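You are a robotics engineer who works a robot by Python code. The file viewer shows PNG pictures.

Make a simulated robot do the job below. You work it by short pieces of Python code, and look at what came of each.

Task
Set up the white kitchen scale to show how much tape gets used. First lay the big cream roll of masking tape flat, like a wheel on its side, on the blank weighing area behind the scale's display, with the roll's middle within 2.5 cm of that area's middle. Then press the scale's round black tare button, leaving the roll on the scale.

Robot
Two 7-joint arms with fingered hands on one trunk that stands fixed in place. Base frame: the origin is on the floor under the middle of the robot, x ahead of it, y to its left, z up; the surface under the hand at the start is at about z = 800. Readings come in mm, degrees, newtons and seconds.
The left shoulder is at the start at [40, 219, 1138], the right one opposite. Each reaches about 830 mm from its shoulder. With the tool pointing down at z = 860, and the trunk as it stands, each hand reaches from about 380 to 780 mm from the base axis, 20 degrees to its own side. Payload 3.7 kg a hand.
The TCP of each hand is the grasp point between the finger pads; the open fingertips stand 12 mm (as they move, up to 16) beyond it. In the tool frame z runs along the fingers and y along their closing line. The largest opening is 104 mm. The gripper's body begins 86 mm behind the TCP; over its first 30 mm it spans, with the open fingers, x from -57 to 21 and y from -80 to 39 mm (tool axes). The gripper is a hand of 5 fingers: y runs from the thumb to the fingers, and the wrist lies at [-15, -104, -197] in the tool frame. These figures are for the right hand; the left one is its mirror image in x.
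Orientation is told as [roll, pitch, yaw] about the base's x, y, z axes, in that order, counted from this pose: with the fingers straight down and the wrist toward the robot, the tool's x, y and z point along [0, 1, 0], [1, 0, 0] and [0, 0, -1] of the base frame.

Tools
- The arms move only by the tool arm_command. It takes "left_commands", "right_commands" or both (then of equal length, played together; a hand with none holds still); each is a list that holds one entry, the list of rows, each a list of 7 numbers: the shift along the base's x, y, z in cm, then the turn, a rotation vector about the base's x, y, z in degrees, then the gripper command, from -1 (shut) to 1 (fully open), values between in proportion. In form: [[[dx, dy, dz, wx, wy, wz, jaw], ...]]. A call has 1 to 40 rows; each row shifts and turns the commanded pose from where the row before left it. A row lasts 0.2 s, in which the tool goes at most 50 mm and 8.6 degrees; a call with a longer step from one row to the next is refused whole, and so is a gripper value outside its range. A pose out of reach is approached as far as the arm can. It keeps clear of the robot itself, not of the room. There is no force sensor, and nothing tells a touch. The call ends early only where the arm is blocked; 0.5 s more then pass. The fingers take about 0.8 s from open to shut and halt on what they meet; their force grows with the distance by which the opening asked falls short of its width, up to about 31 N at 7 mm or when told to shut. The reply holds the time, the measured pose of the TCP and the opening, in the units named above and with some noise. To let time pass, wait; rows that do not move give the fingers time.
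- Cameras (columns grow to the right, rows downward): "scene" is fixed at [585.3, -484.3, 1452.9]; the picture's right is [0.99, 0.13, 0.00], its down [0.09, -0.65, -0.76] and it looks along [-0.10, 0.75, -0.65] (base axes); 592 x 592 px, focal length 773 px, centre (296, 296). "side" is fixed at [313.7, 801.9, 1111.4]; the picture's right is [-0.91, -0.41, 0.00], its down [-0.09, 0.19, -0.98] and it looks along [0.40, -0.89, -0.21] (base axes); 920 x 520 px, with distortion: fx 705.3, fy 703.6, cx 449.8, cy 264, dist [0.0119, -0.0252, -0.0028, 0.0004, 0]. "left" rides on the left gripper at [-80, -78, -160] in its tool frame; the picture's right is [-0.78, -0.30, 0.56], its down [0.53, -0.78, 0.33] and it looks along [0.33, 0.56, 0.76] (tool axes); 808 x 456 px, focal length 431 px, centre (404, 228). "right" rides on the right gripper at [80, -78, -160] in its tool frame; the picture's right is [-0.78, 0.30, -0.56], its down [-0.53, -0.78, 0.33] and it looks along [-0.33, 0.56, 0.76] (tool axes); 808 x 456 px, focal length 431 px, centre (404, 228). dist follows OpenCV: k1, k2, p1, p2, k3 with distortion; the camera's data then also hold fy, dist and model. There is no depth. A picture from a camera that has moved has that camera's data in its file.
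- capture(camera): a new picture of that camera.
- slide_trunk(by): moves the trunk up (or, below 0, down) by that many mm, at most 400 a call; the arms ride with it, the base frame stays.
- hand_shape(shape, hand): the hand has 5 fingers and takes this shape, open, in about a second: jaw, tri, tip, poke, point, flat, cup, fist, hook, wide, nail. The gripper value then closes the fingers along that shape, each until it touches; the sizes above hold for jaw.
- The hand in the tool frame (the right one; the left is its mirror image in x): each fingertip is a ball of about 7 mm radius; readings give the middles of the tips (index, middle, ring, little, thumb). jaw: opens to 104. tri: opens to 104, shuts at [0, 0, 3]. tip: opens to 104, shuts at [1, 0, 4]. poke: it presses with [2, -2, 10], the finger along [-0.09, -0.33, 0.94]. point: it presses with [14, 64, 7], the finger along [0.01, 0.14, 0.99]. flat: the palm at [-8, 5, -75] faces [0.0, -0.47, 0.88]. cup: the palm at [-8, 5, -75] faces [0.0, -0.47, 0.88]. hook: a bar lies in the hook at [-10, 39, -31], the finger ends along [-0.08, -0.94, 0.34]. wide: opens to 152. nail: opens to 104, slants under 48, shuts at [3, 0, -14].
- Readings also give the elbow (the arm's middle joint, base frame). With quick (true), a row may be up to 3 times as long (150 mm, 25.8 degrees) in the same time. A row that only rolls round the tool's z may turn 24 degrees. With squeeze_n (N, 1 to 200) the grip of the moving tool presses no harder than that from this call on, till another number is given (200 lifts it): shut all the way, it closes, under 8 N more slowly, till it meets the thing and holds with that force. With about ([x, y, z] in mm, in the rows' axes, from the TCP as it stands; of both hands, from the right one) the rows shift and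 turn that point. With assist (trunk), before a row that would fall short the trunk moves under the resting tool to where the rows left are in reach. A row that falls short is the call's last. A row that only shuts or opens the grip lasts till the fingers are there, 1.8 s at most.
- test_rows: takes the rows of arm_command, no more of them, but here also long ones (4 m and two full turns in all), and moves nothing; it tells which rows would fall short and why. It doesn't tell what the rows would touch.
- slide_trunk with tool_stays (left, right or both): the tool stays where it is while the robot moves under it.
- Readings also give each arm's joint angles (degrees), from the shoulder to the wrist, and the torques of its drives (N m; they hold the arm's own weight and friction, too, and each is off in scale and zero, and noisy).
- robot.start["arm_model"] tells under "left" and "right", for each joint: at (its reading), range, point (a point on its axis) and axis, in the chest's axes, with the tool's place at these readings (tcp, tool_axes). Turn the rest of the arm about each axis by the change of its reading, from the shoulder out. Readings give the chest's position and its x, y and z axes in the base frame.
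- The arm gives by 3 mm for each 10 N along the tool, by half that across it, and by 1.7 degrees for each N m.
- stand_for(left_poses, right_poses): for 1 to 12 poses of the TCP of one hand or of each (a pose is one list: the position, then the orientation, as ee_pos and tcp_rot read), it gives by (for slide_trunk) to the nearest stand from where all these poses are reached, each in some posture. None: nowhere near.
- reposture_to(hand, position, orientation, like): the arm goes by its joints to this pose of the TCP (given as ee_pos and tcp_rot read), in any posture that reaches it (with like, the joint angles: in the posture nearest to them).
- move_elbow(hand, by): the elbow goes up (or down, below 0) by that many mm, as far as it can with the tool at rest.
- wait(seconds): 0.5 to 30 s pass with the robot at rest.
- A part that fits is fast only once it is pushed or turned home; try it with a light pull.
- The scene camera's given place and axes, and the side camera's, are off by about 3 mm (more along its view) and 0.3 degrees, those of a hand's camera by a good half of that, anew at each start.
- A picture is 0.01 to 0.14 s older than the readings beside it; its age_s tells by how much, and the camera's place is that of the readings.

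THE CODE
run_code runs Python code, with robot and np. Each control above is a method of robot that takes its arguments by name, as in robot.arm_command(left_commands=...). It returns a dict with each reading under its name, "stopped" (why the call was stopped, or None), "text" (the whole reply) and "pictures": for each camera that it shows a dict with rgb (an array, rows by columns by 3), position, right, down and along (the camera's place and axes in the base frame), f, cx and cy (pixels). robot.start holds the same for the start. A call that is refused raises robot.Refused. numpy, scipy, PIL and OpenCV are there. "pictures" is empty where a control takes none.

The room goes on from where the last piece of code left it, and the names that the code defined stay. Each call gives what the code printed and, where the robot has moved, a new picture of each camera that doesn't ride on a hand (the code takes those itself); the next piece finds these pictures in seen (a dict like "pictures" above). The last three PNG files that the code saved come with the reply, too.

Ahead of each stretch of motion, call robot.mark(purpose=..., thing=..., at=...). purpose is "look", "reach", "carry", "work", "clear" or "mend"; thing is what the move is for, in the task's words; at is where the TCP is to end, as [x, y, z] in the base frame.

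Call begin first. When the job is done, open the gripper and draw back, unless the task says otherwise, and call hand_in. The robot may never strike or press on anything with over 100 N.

Request:
begin()

```text
The code runs in /workdir/runs/start0.
time_s: 0.0
left_ee_pos: [541.7, 253.0, 1023.5]
left_tcp_rot: [0.0, 0.0, 0.0]
left_width: 103.6
left_shape: jaw
left_fingertips: [[-5.9, 57.8, 3.0], [10.5, 58.5, 4.3], [28.2, 59.9, 0.1], [43.3, 57.0, -19.2], [1.1, -59.4, 2.2]]
left_joint angles: [75.5, 51.1, -54.4, 104.6, 59.4, -89.7, 43.6]
left_joint torques: [10.53, 2.14, 8.33, 0.64, -0.72, 0.35, 0.09]
left_elbow: [247.8, 454.6, 1098.6]
right_ee_pos: [536.8, -104.7, 1083.1]
right_tcp_rot: [0.0, 0.1, 0.0]
right_width: 103.9
right_shape: jaw
right_fingertips: [[6.0, 57.9, 3.0], [-10.5, 58.6, 3.6], [-27.7, 59.4, 0.2], [-42.8, 57.2, -18.6], [0.4, -58.8, 2.6]]
right_joint angles: [94.2, 31.1, -68.4, 99.4, -117.0, 97.1, -118.7]
right_joint torques: [22.49, -1.55, 6.02, 0.74, -0.59, -0.53, 0.09]
right_elbow: [320.2, -365.8, 1165.3]
trunk travel left (down, up): [-375.0, 96.0]
chest position: [3.0, 1.0, 1136.7]
chest axes: [[1.0, 0.0, -0.0025], [0.0, 1.0, -0.0007], [0.0025, 0.0007, 1.0]]
at 0 s; pictures: scene, side
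```

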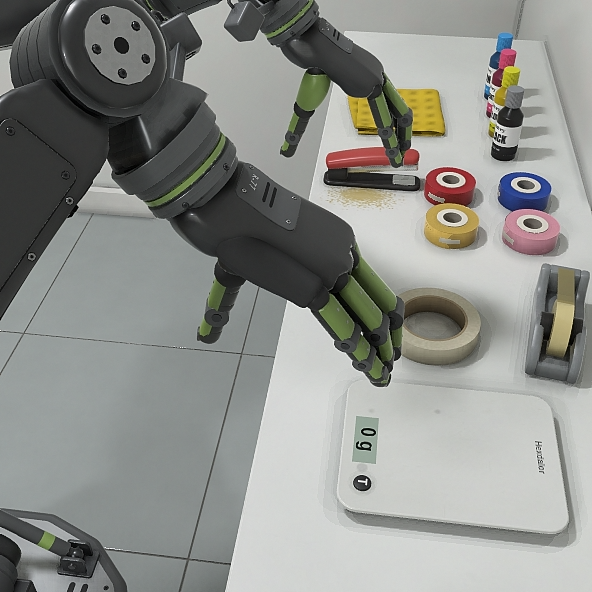

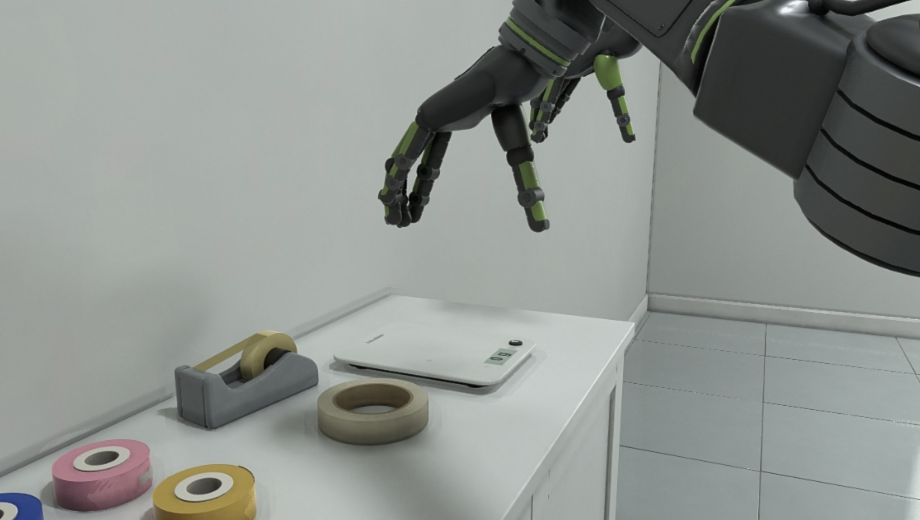

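```python
from PIL import Image
import cv2, json
st=robot.start
print(st.keys())
print(json.dumps(st['arm_model'],default=lambda o:np.asarray(o).tolist()))
P={}
for c in ['scene','side','left','right']:
    r=robot.capture(camera=c)
    P[c]=r['pictures'][c]
    print(c,{k:v for k,v in P[c].items() if k!='rgb'})
Image.fromarray(P['left']['rgb']).save('l.png')
Image.fromarray(P['right']['rgb']).save('r.png')
def crop(p,x0,y0,x1,y1,s,name):
    im=Image.fromarray(p['rgb'][y0:y1,x0:x1]).resize(((x1-x0)*s,(y1-y0)*s),Image.BICUBIC); im.save(name)
crop(P['scene'],312,262,592,562,4,'sc.png')
```

```text
dict_keys(['stopped', 'text', 'time_s', 'left_ee_pos', 'left_tcp_rot', 'left_width', 'left_shape', 'left_fingertips', 'left_joint angles', 'left_joint torques', 'left_elbow', 'right_ee_pos', 'right_tcp_rot', 'right_width', 'right_shape', 'right_fingertips', 'right_joint angles', 'right_joint torques', 'right_elbow', 'trunk travel left (down, up)', 'chest position', 'chest axes', 'pictures', 'arm_model'])
{"left": {"at": [75.5, 51.12, -54.38, 104.58, 59.36, -89.67, 43.63], "range": [[-66.0, 170.0], [-23.0, 147.0], [-147.0, 147.0], [2.0, 144.0], [-164.0, 164.0], [-115.0, 115.0], [-172.0, 172.0]], "point": [[37.2, 149.8, 0.8], [37.2, 218.4, 0.8], [95.0, 292.4, -13.9], [245.2, 455.1, -40.2], [315.1, 402.9, -0.6], [430.6, 265.5, 85.6], [463.9, 265.6, 41.8]], "axis": [[0.0, -1.0, -0.0007], [0.2479, -0.0007, 0.9688], [-0.6081, -0.7786, 0.1551], [0.2377, -0.3649, -0.9002], [-0.58, 0.6901, -0.4329], [-0.5493, -0.7237, -0.4178], [-0.6049, -0.0006, 0.7963]], "slides": [false, false, false, false, false, false, false], "tcp": [535.8, 250.7, -111.3], "tool_axes": [[-0.0001, 1.0, 0.0006], [1.0, 0.0001, 0.0039], [0.0039, 0.0006, -1.0]]}, "right": {"at": [94.16, 31.13, -68.41, 99.39, -117.01,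 97.07, -118.74], "range": [[-66.0, 170.0], [-23.0, 147.0], [-147.0, 147.0], [2.0, 144.0], [-164.0, 164.0], [-115.0, 115.0], [-172.0, 172.0]], "point": [[37.2, -151.4, 0.6], [37.2, -219.9, 0.5], [118.4, -269.1, 6.6], [317.0, -368.0, 28.9], [364.0, -294.1, 67.8], [425.0, -121.0, 145.0], [458.2, -121.0, 101.1]], "axis": [[0.0, -1.0, -0.0007], [0.075, 0.0007, -0.9972], [0.8536, -0.5169, 0.0639], [-0.2594, -0.3156, 0.9127], [0.3064, 0.8694, 0.3877], [-0.6981, 0.4821, -0.5294], [0.6045, 0.0006, -0.7966]], "slides": [false, false, false, false, false, false, false], "tcp": [530.1, -105.9, -51.9], "tool_axes": [[0.0008, 1.0, 0.0013], [1.0, -0.0008, 0.0033], [0.0033, 0.0013, -1.0]]}}
scene {'position': array([ 585.3, -484.3, 1452.9]), 'right': array([0.9912, 0.132 , 0.    ]), 'down': array([ 0.0862, -0.6471, -0.7575]), 'along': array([-0.1   ,  0.7509, -0.6528]), 'f': 772.8, 'cx': 296.0, 'cy': 296.0, 'age_s': 0.119}
side {'position': array([ 313.7,  801.9, 1111.4]), 'right': array([-0.9123, -0.4094,  0.    ]), 'down': array([-0.0853,  0.19  , -0.9781]), 'along': array([ 0.4005, -0.8923, -0.2083]), 'f': 705.3, 'cx': 449.8, 'cy': 264.0, 'fy': 703.6, 'dist': array([ 0.0119, -0.0252, -0.0028,  0.0004,  0.    ]), 'model': 'radial', 'age_s': 0.128}
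left {'position': array([ 463.7,  171.6, 1184.4]), 'right': array([-0.2972, -0.7764, -0.5558]), 'down': array([-0.7762,  0.5354, -0.3329]), 'along': array([ 0.5561,  0.3325, -0.7617]), 'f': 430.9, 'cx': 404.0, 'cy': 228.0, 'age_s': 0.119}
right {'position': array([ 458.3,  -23.7, 1244. ]), 'right': array([ 0.2985, -0.7758,  0.5559]), 'down': array([-0.7771, -0.5358, -0.3304]), 'along': array([ 0.5541, -0.3333, -0.7627]), 'f': 430.9, 'cx': 404.0, 'cy': 228.0, 'age_s': 0.116}
at 0 s; pictures: l.png, r.png, sc.png
```

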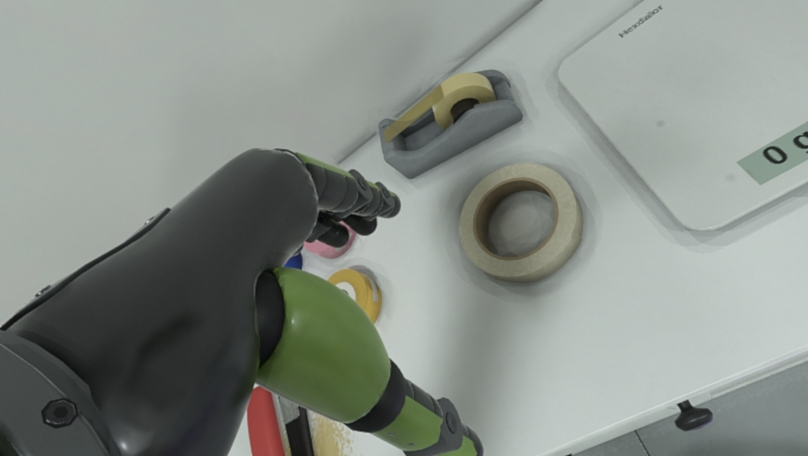

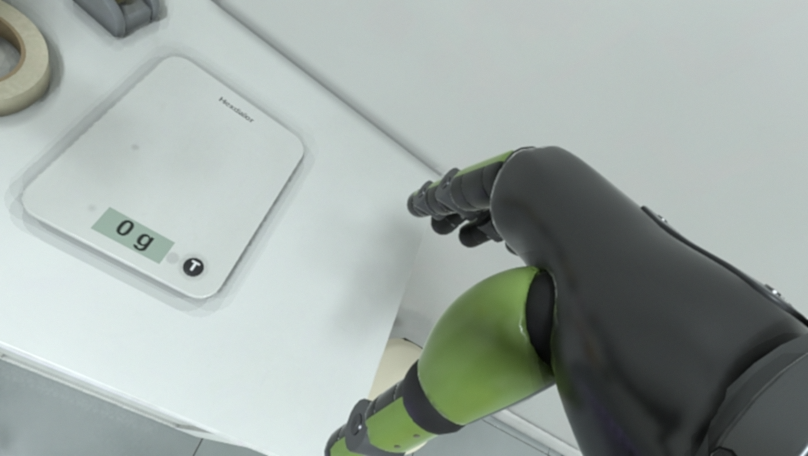

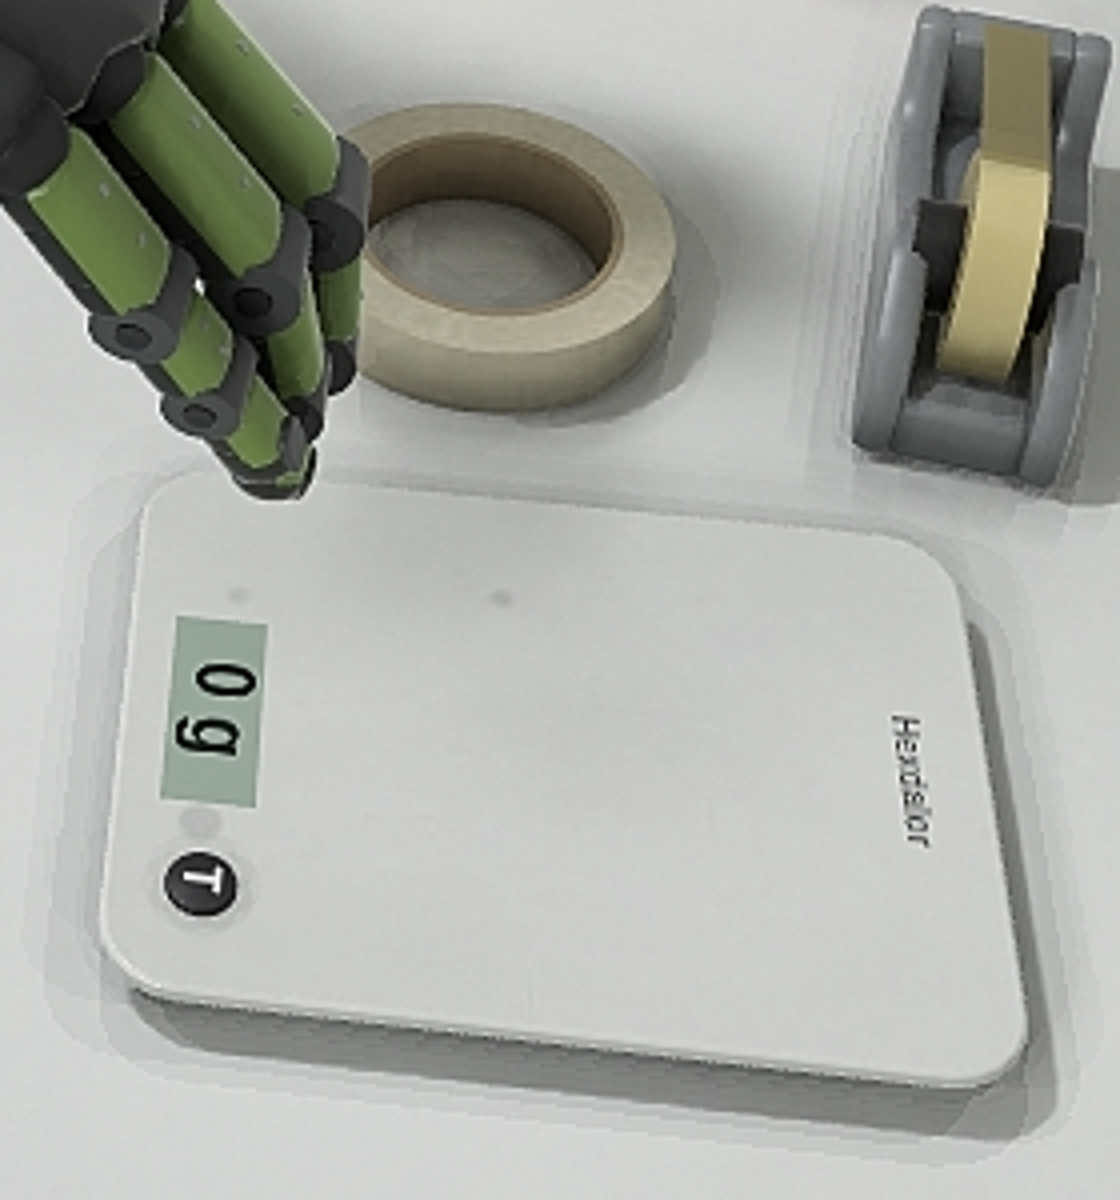

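```python
crop(P['side'],300,300,560,460,5,'a.png')
crop(P['right'],0,40,320,320,4,'b.png')
crop(P['left'],440,0,808,300,4,'c.png')
```

```text
at 0 s; pictures: a.png, b.png, c.png
```

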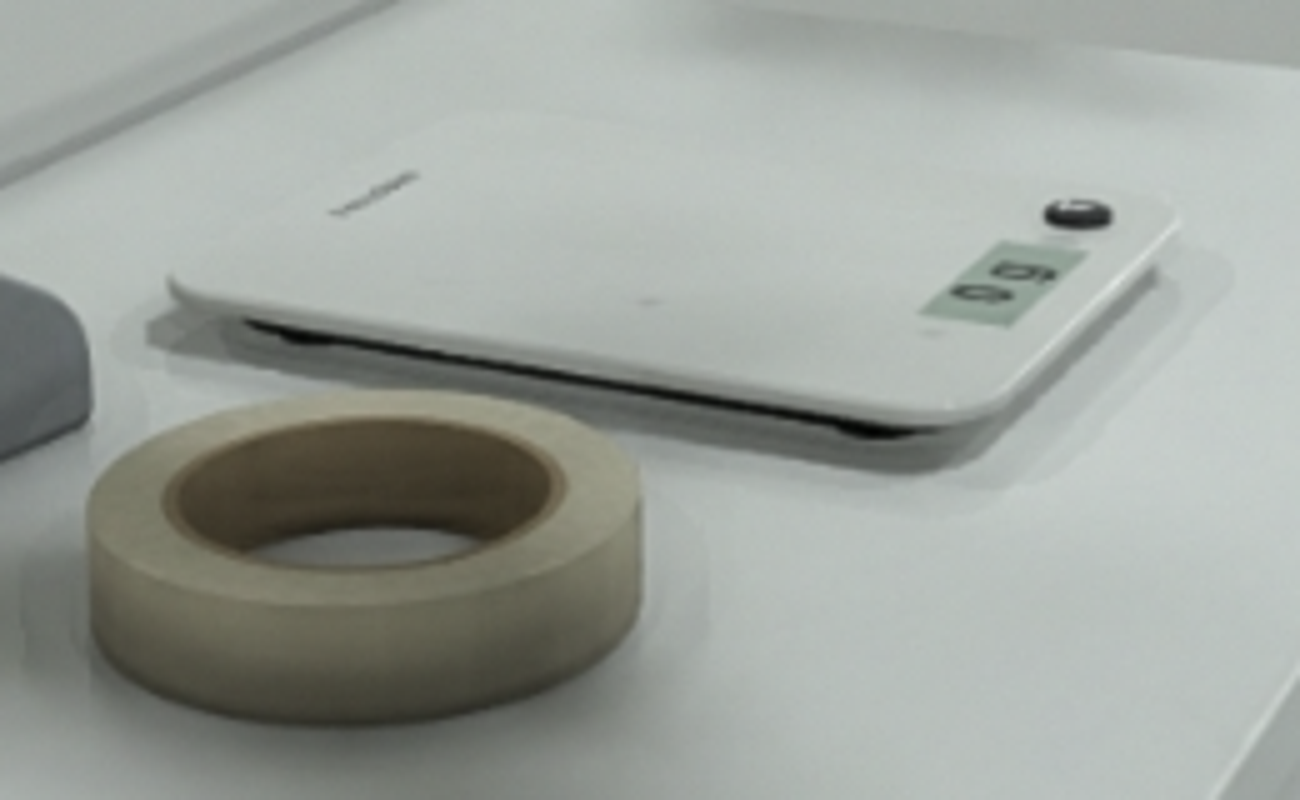

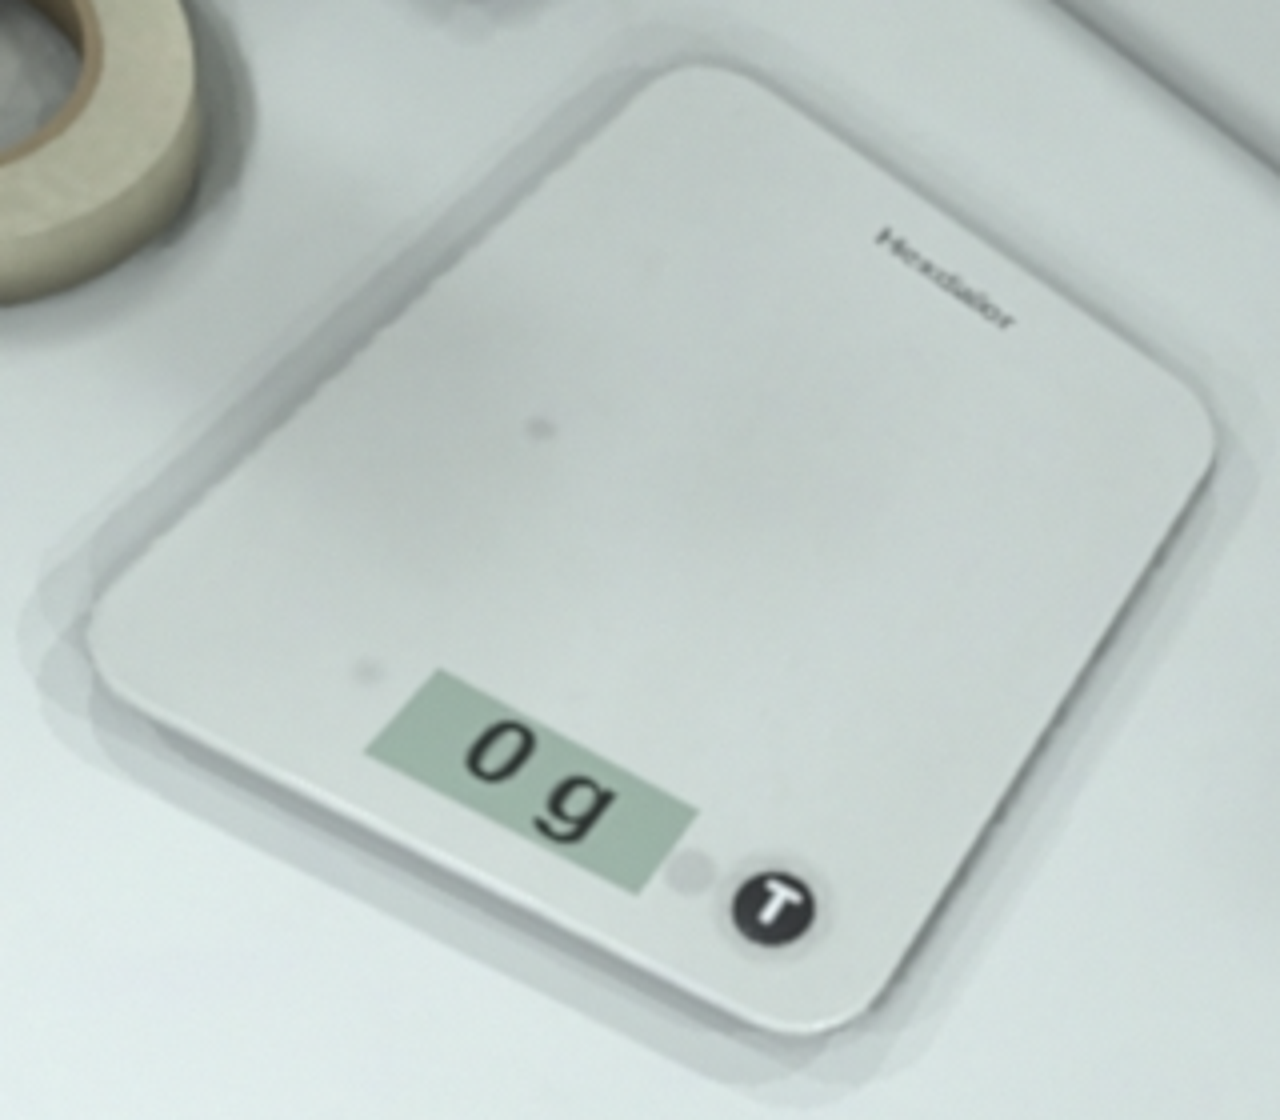

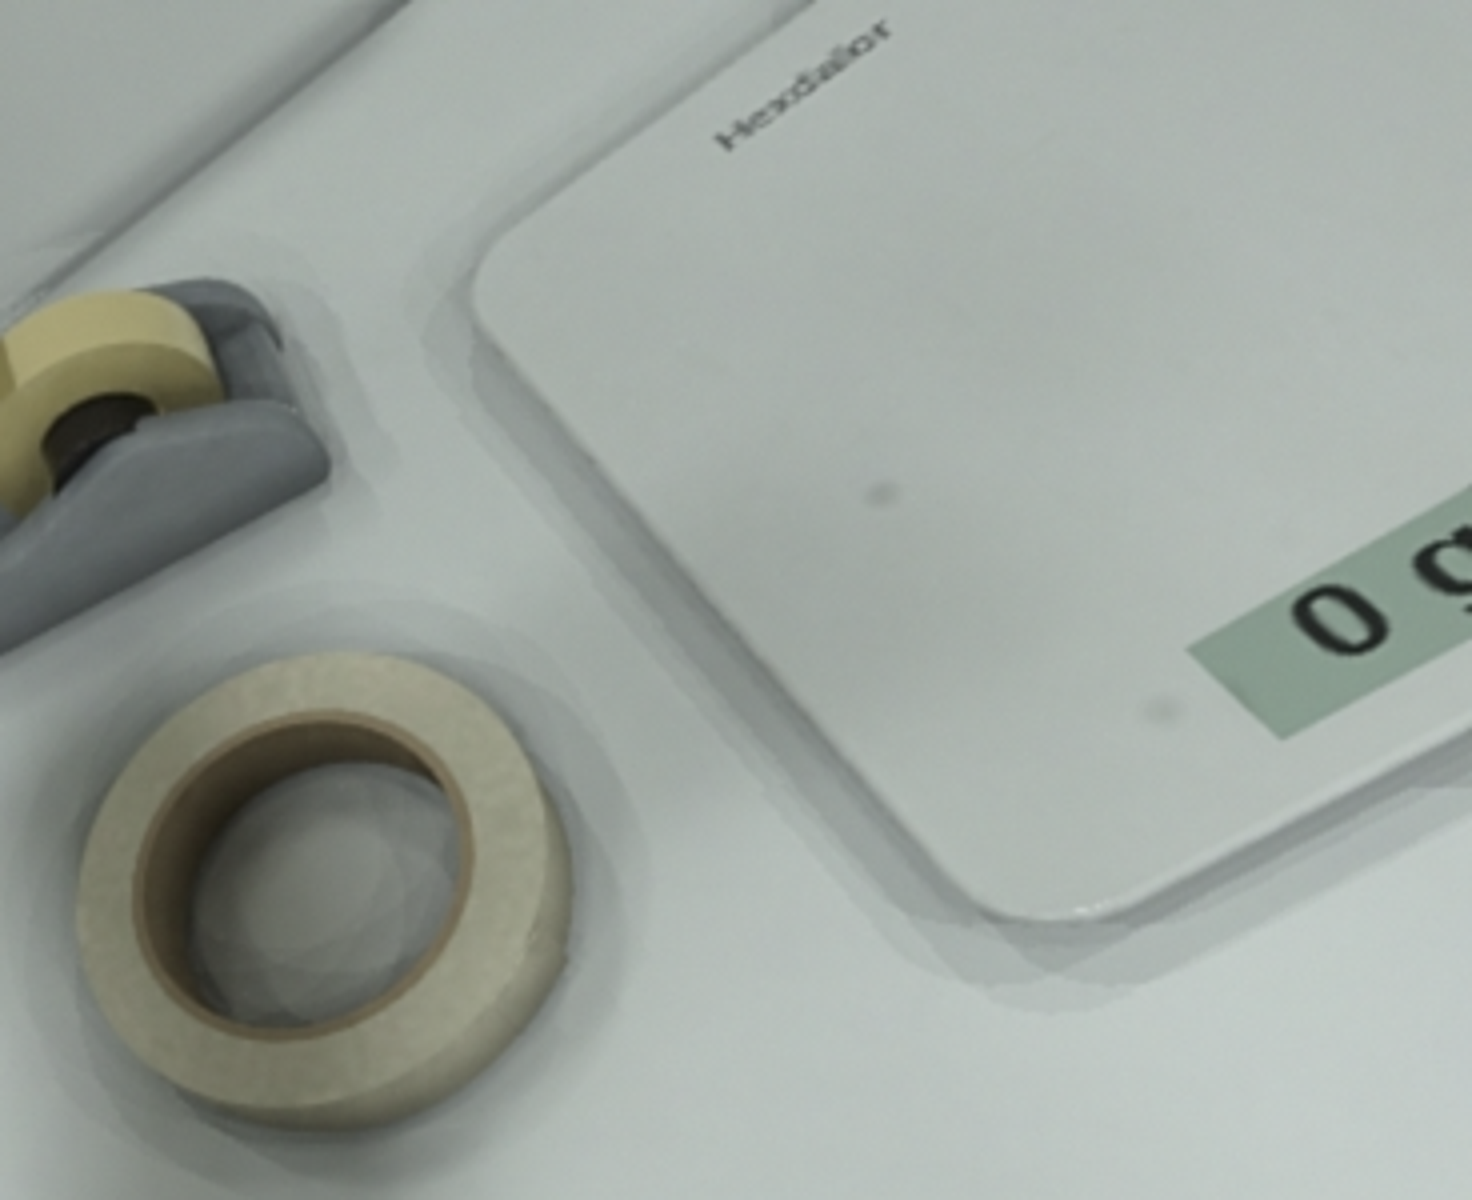

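```python
from scipy.optimize import least_squares
from scipy.spatial.transform import Rotation as Rot
def ray(p,u,v):
    fy=p.get('fy',p['f'])
    x=(u-p['cx'])/p['f']; y=(v-p['cy'])/fy
    if 'dist' in p and p['dist'] is not None:
        K=np.array([[p['f'],0,p['cx']],[0,fy,p['cy']],[0,0,1]])
        x,y=cv2.undistortPoints(np.array([[[u,v]]],float),K,np.array(p['dist'],float))[0,0]
    d=np.array(p['along'])+x*np.array(p['right'])+y*np.array(p['down'])
    return np.array(p['position'],float),d/np.linalg.norm(d)
def proj(p,X):
    X=np.atleast_2d(X)-np.array(p['position'])
    z=X@np.array(p['along']); x=X@np.array(p['right'])/z; y=X@np.array(p['down'])/z
    if 'dist' in p and p['dist'] is not None:
        k1,k2,p1,p2,k3=p['dist']; r2=x*x+y*y; k=1+k1*r2+k2*r2**2+k3*r2**3
        x,y=x*k+2*p1*x*y+p2*(r2+2*x*x), y*k+p1*(r2+2*y*y)+2*p2*x*y
    return np.c_[p['cx']+p['f']*x,p['cy']+p.get('fy',p['f'])*y]
def onz(p,u,v,z):
    o,d=ray(p,u,v); return o+d*(z-o[2])/d[2]
def tri(obs):
    A=np.zeros((3,3));b=np.zeros(3);R=[]
    for p,(u,v) in obs:
        o,d=ray(p,u,v); M=np.eye(3)-np.outer(d,d);A+=M;b+=M@o;R.append((o,M))
    X=np.linalg.solve(A,b)
    return X,[round(float(np.linalg.norm(M@(X-o))),1) for o,M in R]
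SC=lambda X,Y:(P['scene'],(312+X/4,262+Y/4))
SI=lambda X,Y:(P['side'],(300+X/5,300+Y/5))
RI=lambda X,Y:(P['right'],(0+X/4,40+Y/4))
LE=lambda X,Y:(P['left'],(440+X/4,0+Y/4))
np.set_printoptions(precision=1,suppress=True)
F={
'disp far left':[SC(268,625),SI(918,314),RI(438,667),LE(1185,650)],
'disp near left':[SC(177,616),SI(1012,326),RI(362,750),LE(1283,742)],
'disp far right':[SC(256,808),SI(1002,240),RI(701,812)],
'disp near right':[SC(160,798),SI(1088,251),RI(639,896)],
'spot':[SC(501,598),SI(649,301),RI(540,428),LE(882,494)],
'spot2':[SC(238,595),SI(934,333),RI(367,671),LE(1163,710)],
'T':[SC(202,880),SI(1077,206),RI(777,903)],
'H':[SC(906,720),SI(338,212),RI(884,236),LE(724,142)],
}
for k,o in F.items():
    print(k,*tri(o), 'hand cams only', tri([q for q in o if q[0] is P['left'] or q[0] is P['right']])[0] if len(o)==4 else '')
outer={'scene':[SC(490,103),SC(590,122),SC(650,168),SC(677,240),SC(650,300),SC(590,338),SC(510,352),SC(420,340),SC(400,113)],
'side':[SI(87,515),SI(130,572),SI(220,598),SI(330,606),SI(450,594),SI(560,558),SI(640,480),SI(580,422),SI(420,390),SI(260,406),SI(150,447)],
'left':[LE(340,652),LE(450,680),LE(520,760),LE(548,860),LE(510,980),LE(420,1065),LE(290,1107),LE(170,1080),LE(95,995),LE(77,900),LE(115,775),LE(210,685)],
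'right':[RI(188,20),RI(194,80),RI(165,150),RI(90,215),RI(10,245)]}
inner={'scene':[SC(490,132),SC(590,165),SC(626,235),SC(590,292),SC(510,316),SC(420,302),SC(400,145)],
'side':[SI(162,502),SI(230,557),SI(340,574),SI(480,552),SI(568,482),SI(510,432),SI(390,415),SI(250,438)],
'left':[LE(330,709),LE(430,750),LE(476,850),LE(430,965),LE(280,1042),LE(170,995),LE(132,890),LE(190,765)],
'right':[RI(104,50),RI(70,125),RI(5,166)]}
def res(x):
    out=[]
    for D,r in ((outer,x[3]),(inner,x[4])):
        for c in D:
            for p,(u,v) in D[c]:
                q=onz(p,u,v,x[2]); out.append((np.hypot(*(q[:2]-x[:2]))-r)*(0.5 if c=='side' else 1))
    return out
s=least_squares(res,[620,130,825,50,38]);print(s.x,np.std(s.fun))
roll=s.x
for c in outer:
    Q=np.array([onz(p,u,v,roll[2]) for p,(u,v) in outer[c]])
    t=least_squares(lambda x:np.hypot(*(Q[:,:2]-x[:2]).T)-x[2],roll[[0,1,3]]); print(c,t.x)
# bottom rim
bot=[SC(510,410),SC(420,398),SC(600,390),SI(340,726),SI(200,706),SI(500,703),SI(600,655),LE(320,1128),LE(470,1075),RI(20,303),RI(120,255)]
for p,(u,v) in bot:
    t=least_squares(lambda z:np.hypot(*(onz(p,u,v,z[0])[:2]-roll[:2]))-roll[3],[800]); print(t.x,end=' ')
```

```text
disp far left [603.5  59.7 821. ] [2.4, 0.8, 0.7, 2.2] hand cams only [605.2  60.5 820. ]
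disp near left [579.8  59.6 821.3] [2.8, 0.9, 1.0, 2.2] hand cams only [581.5  60.5 820.5]
disp far right [603.2  -0.7 820.8] [1.7, 0.6, 1.1] hand cams only 
disp near right [579.7  -0.8 821.1] [2.3, 1.1, 1.2] hand cams only 
spot [665.2  77.6 821.1] [2.8, 0.3, 0.5, 2.2] hand cams only [666.9  78.3 820.5]
spot2 [595.5  69.3 820.7] [2.7, 0.6, 0.7, 2.4] hand cams only [597.1  70.1 820.2]
T [591.7 -25.7 823.7] [2.3, 0.7, 1.6] hand cams only 
H [768.   49.8 821.1] [2.5, 0.3, 0.4, 2.0] hand cams only [769.9  50.2 820.3]
[661.5 219.6 827.7  55.7  40.8] 1.383669556306568
scene [659.7 218.6  56. ]
side [661.1 219.   55.3]
left [662.9 220.8  56.1]
right [659.4 224.1  60.2]
[802.6] [801.] [804.2] [803.5] [804.4] [803.6] [804.] [809.7] [809.5] [803.8] [807.2]
at 0 s; pictures: none, as the robot has not moved
```

```python
for n,L in {'near':[SC(140,530),SC(103,900),RI(130,705),RI(740,1020),LE(1150,905),LE(1460,735)],
 'far':[SC(962,610),SC(1026,1010),RI(770,82),RI(1180,375),LE(520,222),LE(800,12)],
 'left':[SC(400,483),SC(860,530),RI(120,572),RI(630,103),LE(490,340),LE(950,885)],
 'right':[SC(200,995),SC(930,1076),RI(890,985),RI(1200,480)]}.items():
    print(n,[onz(p,u,v,820.5)[:2] for p,(u,v) in L])
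print('dispenser',[onz(p,u,v,803) for p,(u,v) in [SC(855,440),SC(1040,486),LE(328,478),LE(0,655),(P['left'],(410,179)),(P['side'],(210,430)),(P['side'],(318,385))]])
print('wall',[onz(p,u,v,803) for p,(u,v) in [LE(400,0),LE(50,280),RI(1060,0),RI(1280,170)]])
print('yellow/pink',onz(P['scene'],452,250,803),onz(P['scene'],530,255,803))
print('table front',onz(P['scene'],226,590,803),onz(P['scene'],325,140,803))
im=P['scene']['rgb']
for yaw in (0,-15,-30,-45):
    print(yaw,robot.stand_for(left_poses=[[661,220,815,0,0,yaw],[690,30,833,0,0,yaw],[690,30,900,0,0,yaw]])['text'])
```

```text
near [array([565.4,  87.2]), array([566.4, -34. ]), array([567.5,  96.6]), array([567. , -32.3]), array([567.6,  93.6]), array([568.7,  41.5])]
far [array([784.5,  87.7]), array([785.1, -36.1]), array([789.6,  95.7]), array([788.8, -33.8]), array([788.6,  93.5]), array([789.4,  19.8])]
left [array([635.4, 114. ]), array([760.2, 113.1]), array([589.9, 114.8]), array([757.6, 114.6]), array([763.3, 116. ]), array([588.2, 116.3])]
right [array([591.6, -57.7]), array([760.7, -57.1]), array([589.8, -55.8]), array([761.5, -54.5])]
dispenser [array([766.8, 164.9, 803. ]), array([817.4, 153.5, 803. ]), array([771.6, 164.7, 803. ]), array([789., 266., 803.]), array([797.5, 307.6, 803. ]), array([798.2, 305.1, 803. ]), array([769.1, 160.9, 803. ])]
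wall [array([901.2,  73.4, 803. ]), array([902.2, 198.1, 803. ]), array([898.7,  59.6, 803. ]), array([898.6, -24.4, 803. ])]
yellow/pink [686.8 388.4 803. ] [792.8 391.1 803. ]
table front [ 476.9 -144.   803. ] [481.  668.2 803. ]
0 by: -100.0
-15 by: -100.0
-30 by: None
-45 by: None
at 0 s; pictures: scene, side
```

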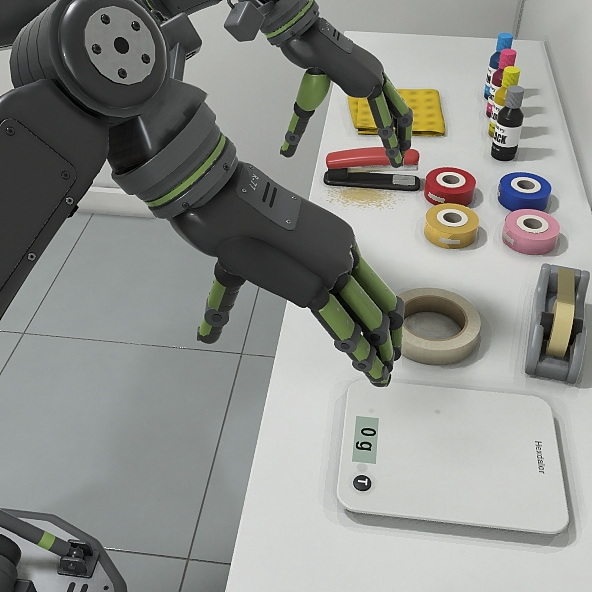

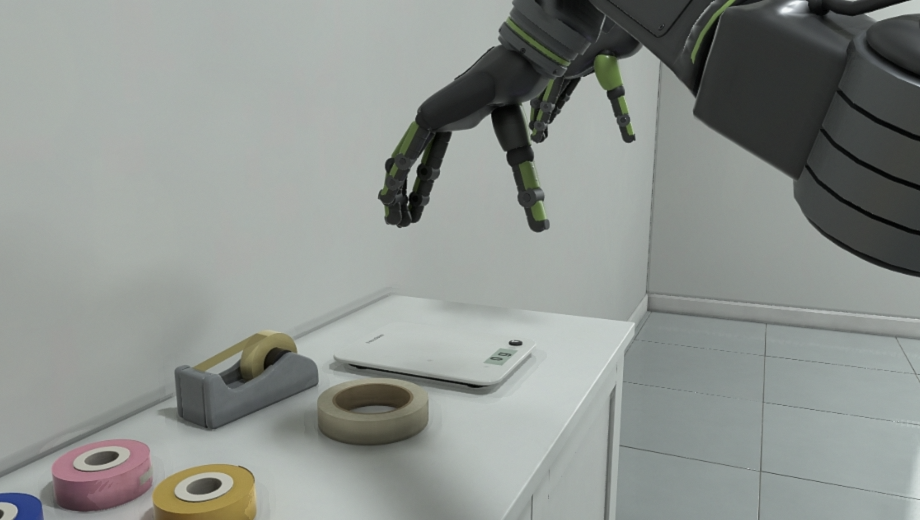

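```python
def rowsfrom(p0,r0,wps):
    out=[];p=np.array(p0,float);R=Rot.from_euler('xyz',r0,degrees=True)
    for q,e,j in wps:
        q=np.array(q,float);R2=Rot.from_euler('xyz',e,degrees=True)
        out.append([*((q-p)/10),*(R2*R.inv()).as_rotvec(degrees=True),j]);p=q;R=R2
    return [[float(v) for v in r] for r in out]
L0=st['left_ee_pos']
for y1,y2,pit in ((0,0,0),(0,-15,0),(0,-25,0),(-10,-10,0),(10,10,0),(0,-15,-8)):
    rows=rowsfrom(L0,[0,0,0],[([661,220,880],[0,pit,y1],1),([661,220,815],[0,pit,y1],1),([661,220,880],[0,pit,y1],-1),([692,30,880],[0,pit,y2],-1),([692,30,832],[0,pit,y2],-1),([692,30,900],[0,pit,y2],1)])
    print(y1,y2,pit,robot.test_rows(left_commands=[rows])['text'])
rows=rowsfrom(st['right_ee_pos'],[0,0,0],[([592,-26,880],[0,0,0],1),([592,-26,828],[0,0,0],1)])
print(robot.test_rows(right_commands=[rows])['text'])
```

```text
0 0 0 every row is in reach
left fingertips at the last pose, as now bent (base frame): [[748.0, 22.0, 897.0], [749.0, 39.0, 896.0], [750.0, 56.0, 900.0], [747.0, 71.0, 919.0], [631.0, 28.0, 898.0]]
0 -15 0 every row is in reach
left fingertips at the last pose, as now bent (base frame): [[745.0, 8.0, 897.0], [750.0, 24.0, 896.0], [755.0, 40.0, 900.0], [756.0, 55.0, 919.0], [633.0, 44.0, 898.0]]
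0 -25 0 every row is in reach
left fingertips at the last pose, as now bent (base frame): [[740.0, -2.0, 897.0], [748.0, 13.0, 896.0], [756.0, 28.0, 900.0], [760.0, 43.0, 919.0], [637.0, 53.0, 898.0]]
-10 -10 0 every row is in reach
left fingertips at the last pose, as now bent (base frame): [[746.0, 12.0, 897.0], [750.0, 29.0, 896.0], [754.0, 46.0, 900.0], [754.0, 61.0, 919.0], [632.0, 39.0, 898.0]]
10 10 0 every row is in reach
left fingertips at the last pose, as now bent (base frame): [[748.0, 33.0, 897.0], [746.0, 49.0, 896.0], [744.0, 66.0, 900.0], [739.0, 81.0, 919.0], [632.0, 18.0, 898.0]]
0 -15 -8 every row is in reach
left fingertips at the last pose, as now bent (base frame): [[744.0, 8.0, 905.0], [750.0, 24.0, 905.0], [755.0, 40.0, 909.0], [753.0, 56.0, 927.0], [634.0, 43.0, 890.0]]
every row is in reach
right fingertips at the last pose, as now bent (base frame): [[648.0, -20.0, 825.0], [649.0, -37.0, 824.0], [649.0, -54.0, 828.0], [647.0, -69.0, 847.0], [531.0, -26.0, 826.0]]
at 0 s; pictures: scene, side
```

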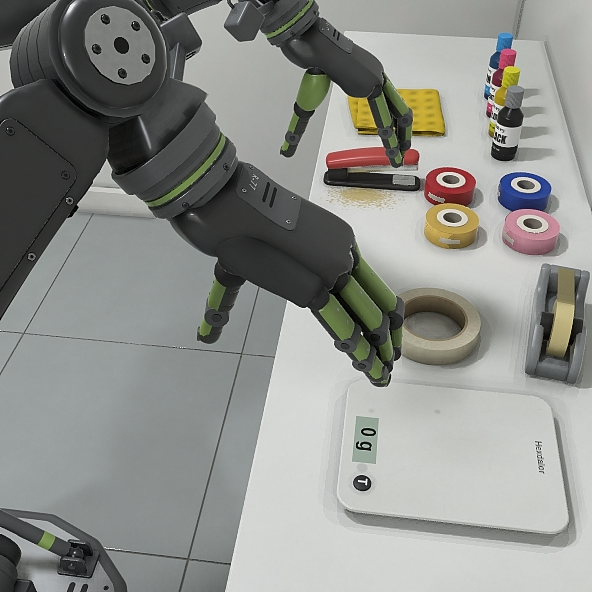

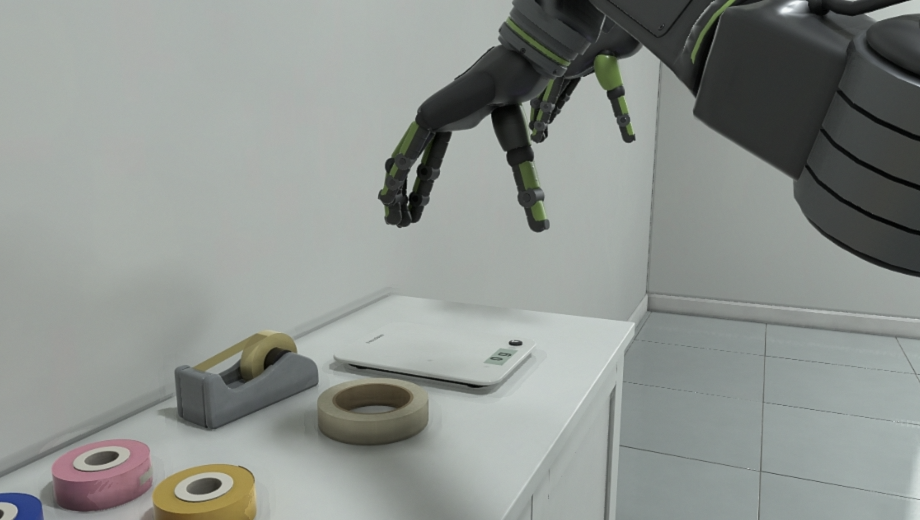

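```python
def path(p0,r0,pts,r1=None,j0=1,j1=None,step=30,minrows=3):
    """smooth eased path through pts -> rows"""
    from scipy.interpolate import PchipInterpolator
    Q=np.array([p0]+list(pts),float)
    s=np.r_[0,np.cumsum(np.linalg.norm(np.diff(Q,axis=0),axis=1))]
    f=PchipInterpolator(s,Q) if len(Q)>2 else (lambda t:Q[0]+np.outer(t/s[-1],Q[1]-Q[0]))
    n=max(minrows,int(np.ceil(s[-1]*1.5/step)))
    t=np.linspace(0,1,n+1); e=3*t**2-2*t**3
    X=f(e*s[-1])
    if r1 is None: r1=r0
    if j1 is None: j1=j0
    w=(Rot.from_euler('xyz',r1,degrees=True)*Rot.from_euler('xyz',r0,degrees=True).inv()).as_rotvec(degrees=True)
    return [[float(v) for v in (*((X[i+1]-X[i])/10),*(w*(e[i+1]-e[i])),j0+(j1-j0)*e[i+1])] for i in range(n)]
def show(r,h):
    print(r['stopped'],*[f"{k}: {r[h+'_'+k]}" for k in ('ee_pos','tcp_rot','width','fingertips','joint angles','joint torques','elbow')],r['chest position'],sep='\n')
robot.mark(purpose='reach',thing='big cream roll of masking tape',at=[661,216,816])
r=robot.hand_shape(shape='wide',hand='left'); show(r,'left')
Lp=np.array([661,216,870.]);Lr=[0,0,0]
rows=path(L0,[0,0,0],[[630,226,945],Lp],j0=1,j1=0.85,step=42)
r=robot.arm_command(left_commands=[rows]); show(r,'left')
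p=robot.capture(camera='left')['pictures']['left']
def circ(c,R,z): 
    a=np.linspace(0,2*np.pi,73); return np.c_[c[0]+R*np.cos(a),c[1]+R*np.sin(a),z+0*a]
def overlay(p,curves,name,s=2,box=None):
    im=cv2.resize(p['rgb'],None,fx=s,fy=s,interpolation=cv2.INTER_CUBIC).copy()
    for C in curves:
        for u,v in proj(p,C): cv2.circle(im,(int(round(u*s-.5)),int(round(v*s-.5))),1,(255,0,0),-1)
    if box: im=im[box[1]*s:box[3]*s,box[0]*s:box[2]*s]
    Image.fromarray(im).save(name)
overlay(p,[circ(roll,roll[3],roll[2]),circ(roll,roll[4],roll[2])],'l.png')
PL=p
```

```text
None
ee_pos: [542.0, 252.6, 1023.2]
tcp_rot: [-0.1, 0.0, 0.0]
width: 149.5
fingertips: [[-6.1, 80.7, -13.0], [11.3, 81.3, -12.3], [27.8, 79.3, -13.1], [44.0, 72.4, -33.0], [0.5, -82.7, -14.1]]
joint angles: [75.5, 51.0, -54.4, 104.5, 59.4, -89.7, 43.6]
joint torques: [10.4, 1.8, 8.27, 0.7, -0.79, 0.44, 0.05]
elbow: [247.8, 454.6, 1098.6]
[3.1, 1.0, 1136.7]
None
ee_pos: [659.8, 215.0, 870.0]
tcp_rot: [-0.1, 0.0, 0.0]
width: 140.1
fingertips: [[-5.7, 77.0, -9.6], [11.3, 77.1, -8.8], [28.3, 77.8, -11.7], [44.0, 72.4, -33.0], [-0.3, -78.6, -9.5]]
joint angles: [67.2, 32.7, -62.6, 72.3, 46.0, -66.7, 36.7]
joint torques: [13.04, 2.29, 7.99, 1.92, -0.66, 0.37, 0.08]
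elbow: [299.1, 376.0, 1034.8]
[3.7, -0.5, 1136.4]
at 4 s; pictures: scene, side, l.png
```

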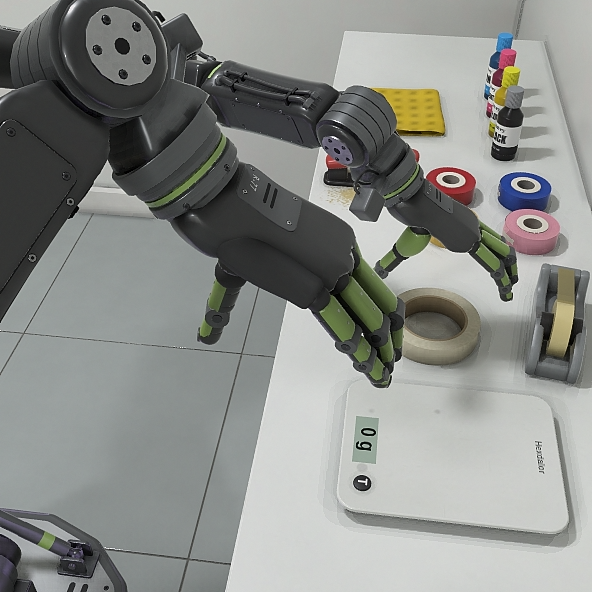

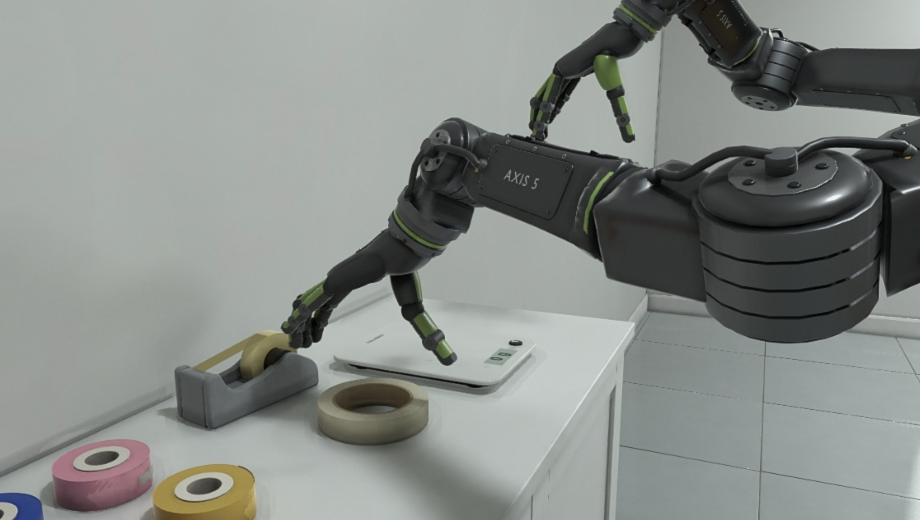

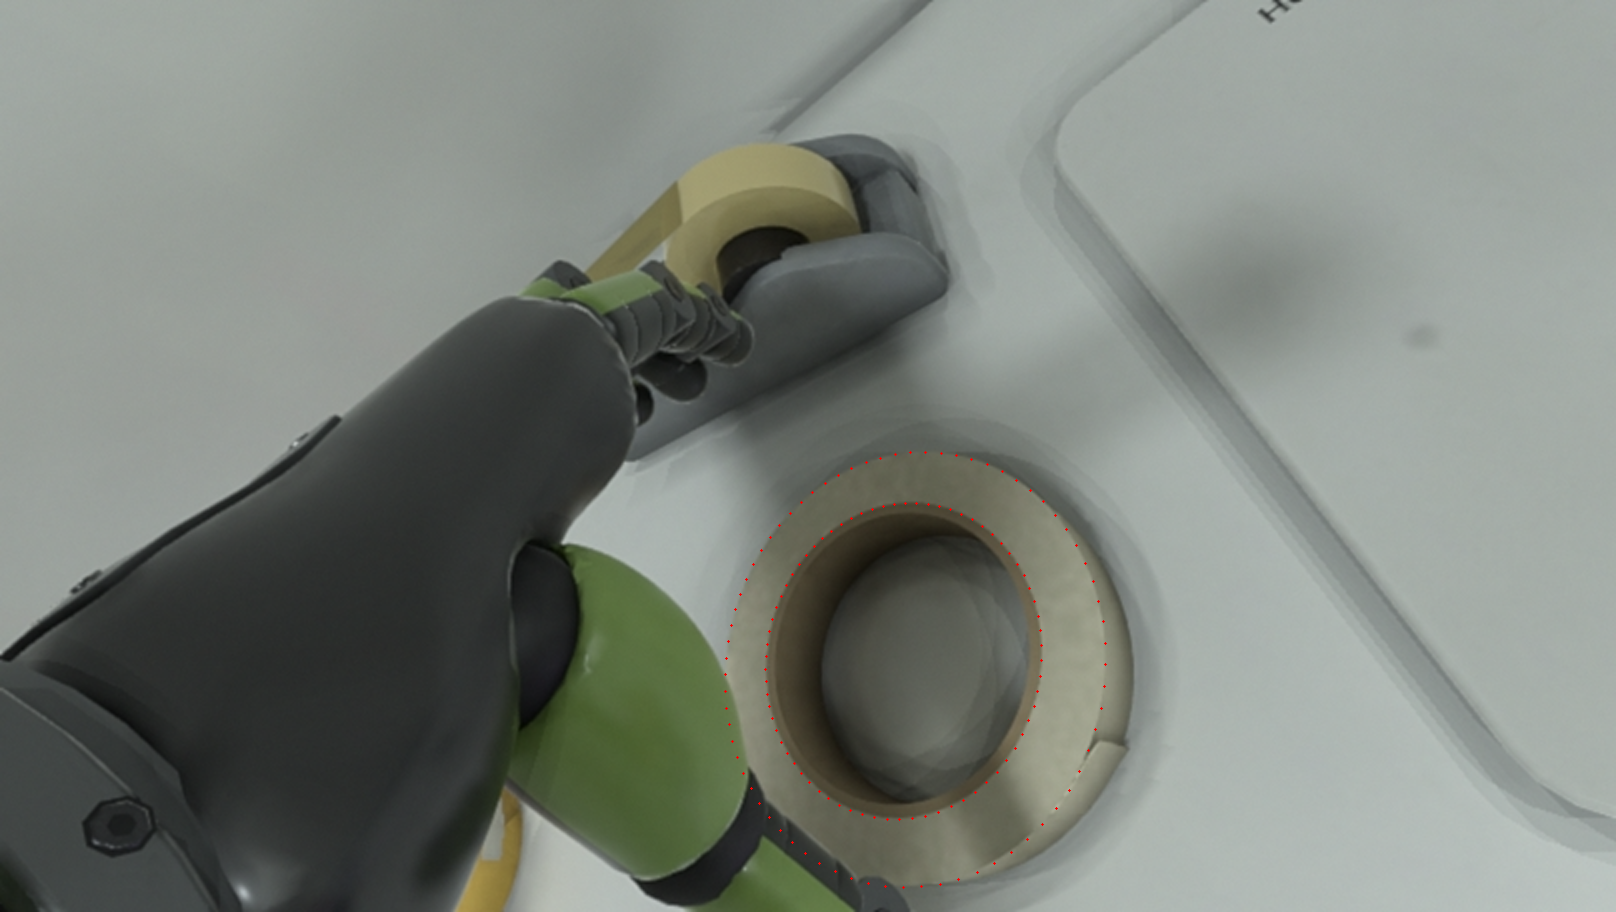

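```python
zs=[]
for u,v in [(822,665),(890,548),(950,536),(848,760)]:
    zs.append(least_squares(lambda z:np.hypot(*(onz(PL,u/2,v/2,z[0])[:2]-roll[:2]))-38,[803]).x[0])
print('table z',zs)
Ln=np.array([663,216.5,815.])
rows=path(Lp,Lr,[Ln],j0=0.85,step=22)
r=robot.arm_command(left_commands=[rows]); Lp=Ln; show(r,'left')
r=robot.arm_command(left_commands=[[[0,0,0,0,0,0,-1]]],squeeze_n=16); show(r,'left')
p=robot.capture(camera='left')['pictures']['left']
overlay(p,[circ(roll,roll[3],roll[2]),circ(roll,roll[4],roll[2])],'l.png')
PG=p;RG=r
```

```text
table z [np.float64(802.5209165361766), np.float64(804.7972030870296), np.float64(803.1081636292854), np.float64(802.3986230727892)]
None
ee_pos: [660.6, 215.8, 814.4]
tcp_rot: [-0.1, 0.0, 0.0]
width: 140.1
fingertips: [[-5.7, 77.0, -9.6], [11.3, 77.1, -8.8], [28.3, 77.8, -11.7], [44.0, 72.4, -33.0], [-0.3, -78.6, -9.5]]
joint angles: [62.5, 31.0, -63.3, 68.2, 43.0, -60.4, 36.7]
joint torques: [13.2, 2.1, 7.46, 2.29, -0.74, 0.38, 0.06]
elbow: [294.0, 367.3, 1016.6]
[3.7, -0.5, 1136.4]
None
ee_pos: [660.9, 215.9, 814.4]
tcp_rot: [-0.1, 0.0, 0.0]
width: 113.6
fingertips: [[-6.4, 62.2, 0.4], [11.1, 54.6, 3.7], [26.3, 52.9, 0.1], [43.1, 55.9, -19.2], [0.5, -69.5, -3.6]]
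joint angles: [62.5, 30.9, -63.3, 68.1, 43.0, -60.4, 36.7]
joint torques: [12.73, 2.17, 7.47, 2.08, -0.58, 0.38, 0.1]
elbow: [294.0, 367.3, 1016.6]
[3.8, -0.5, 1136.4]
at 7 s; pictures: scene, side, l.png
```

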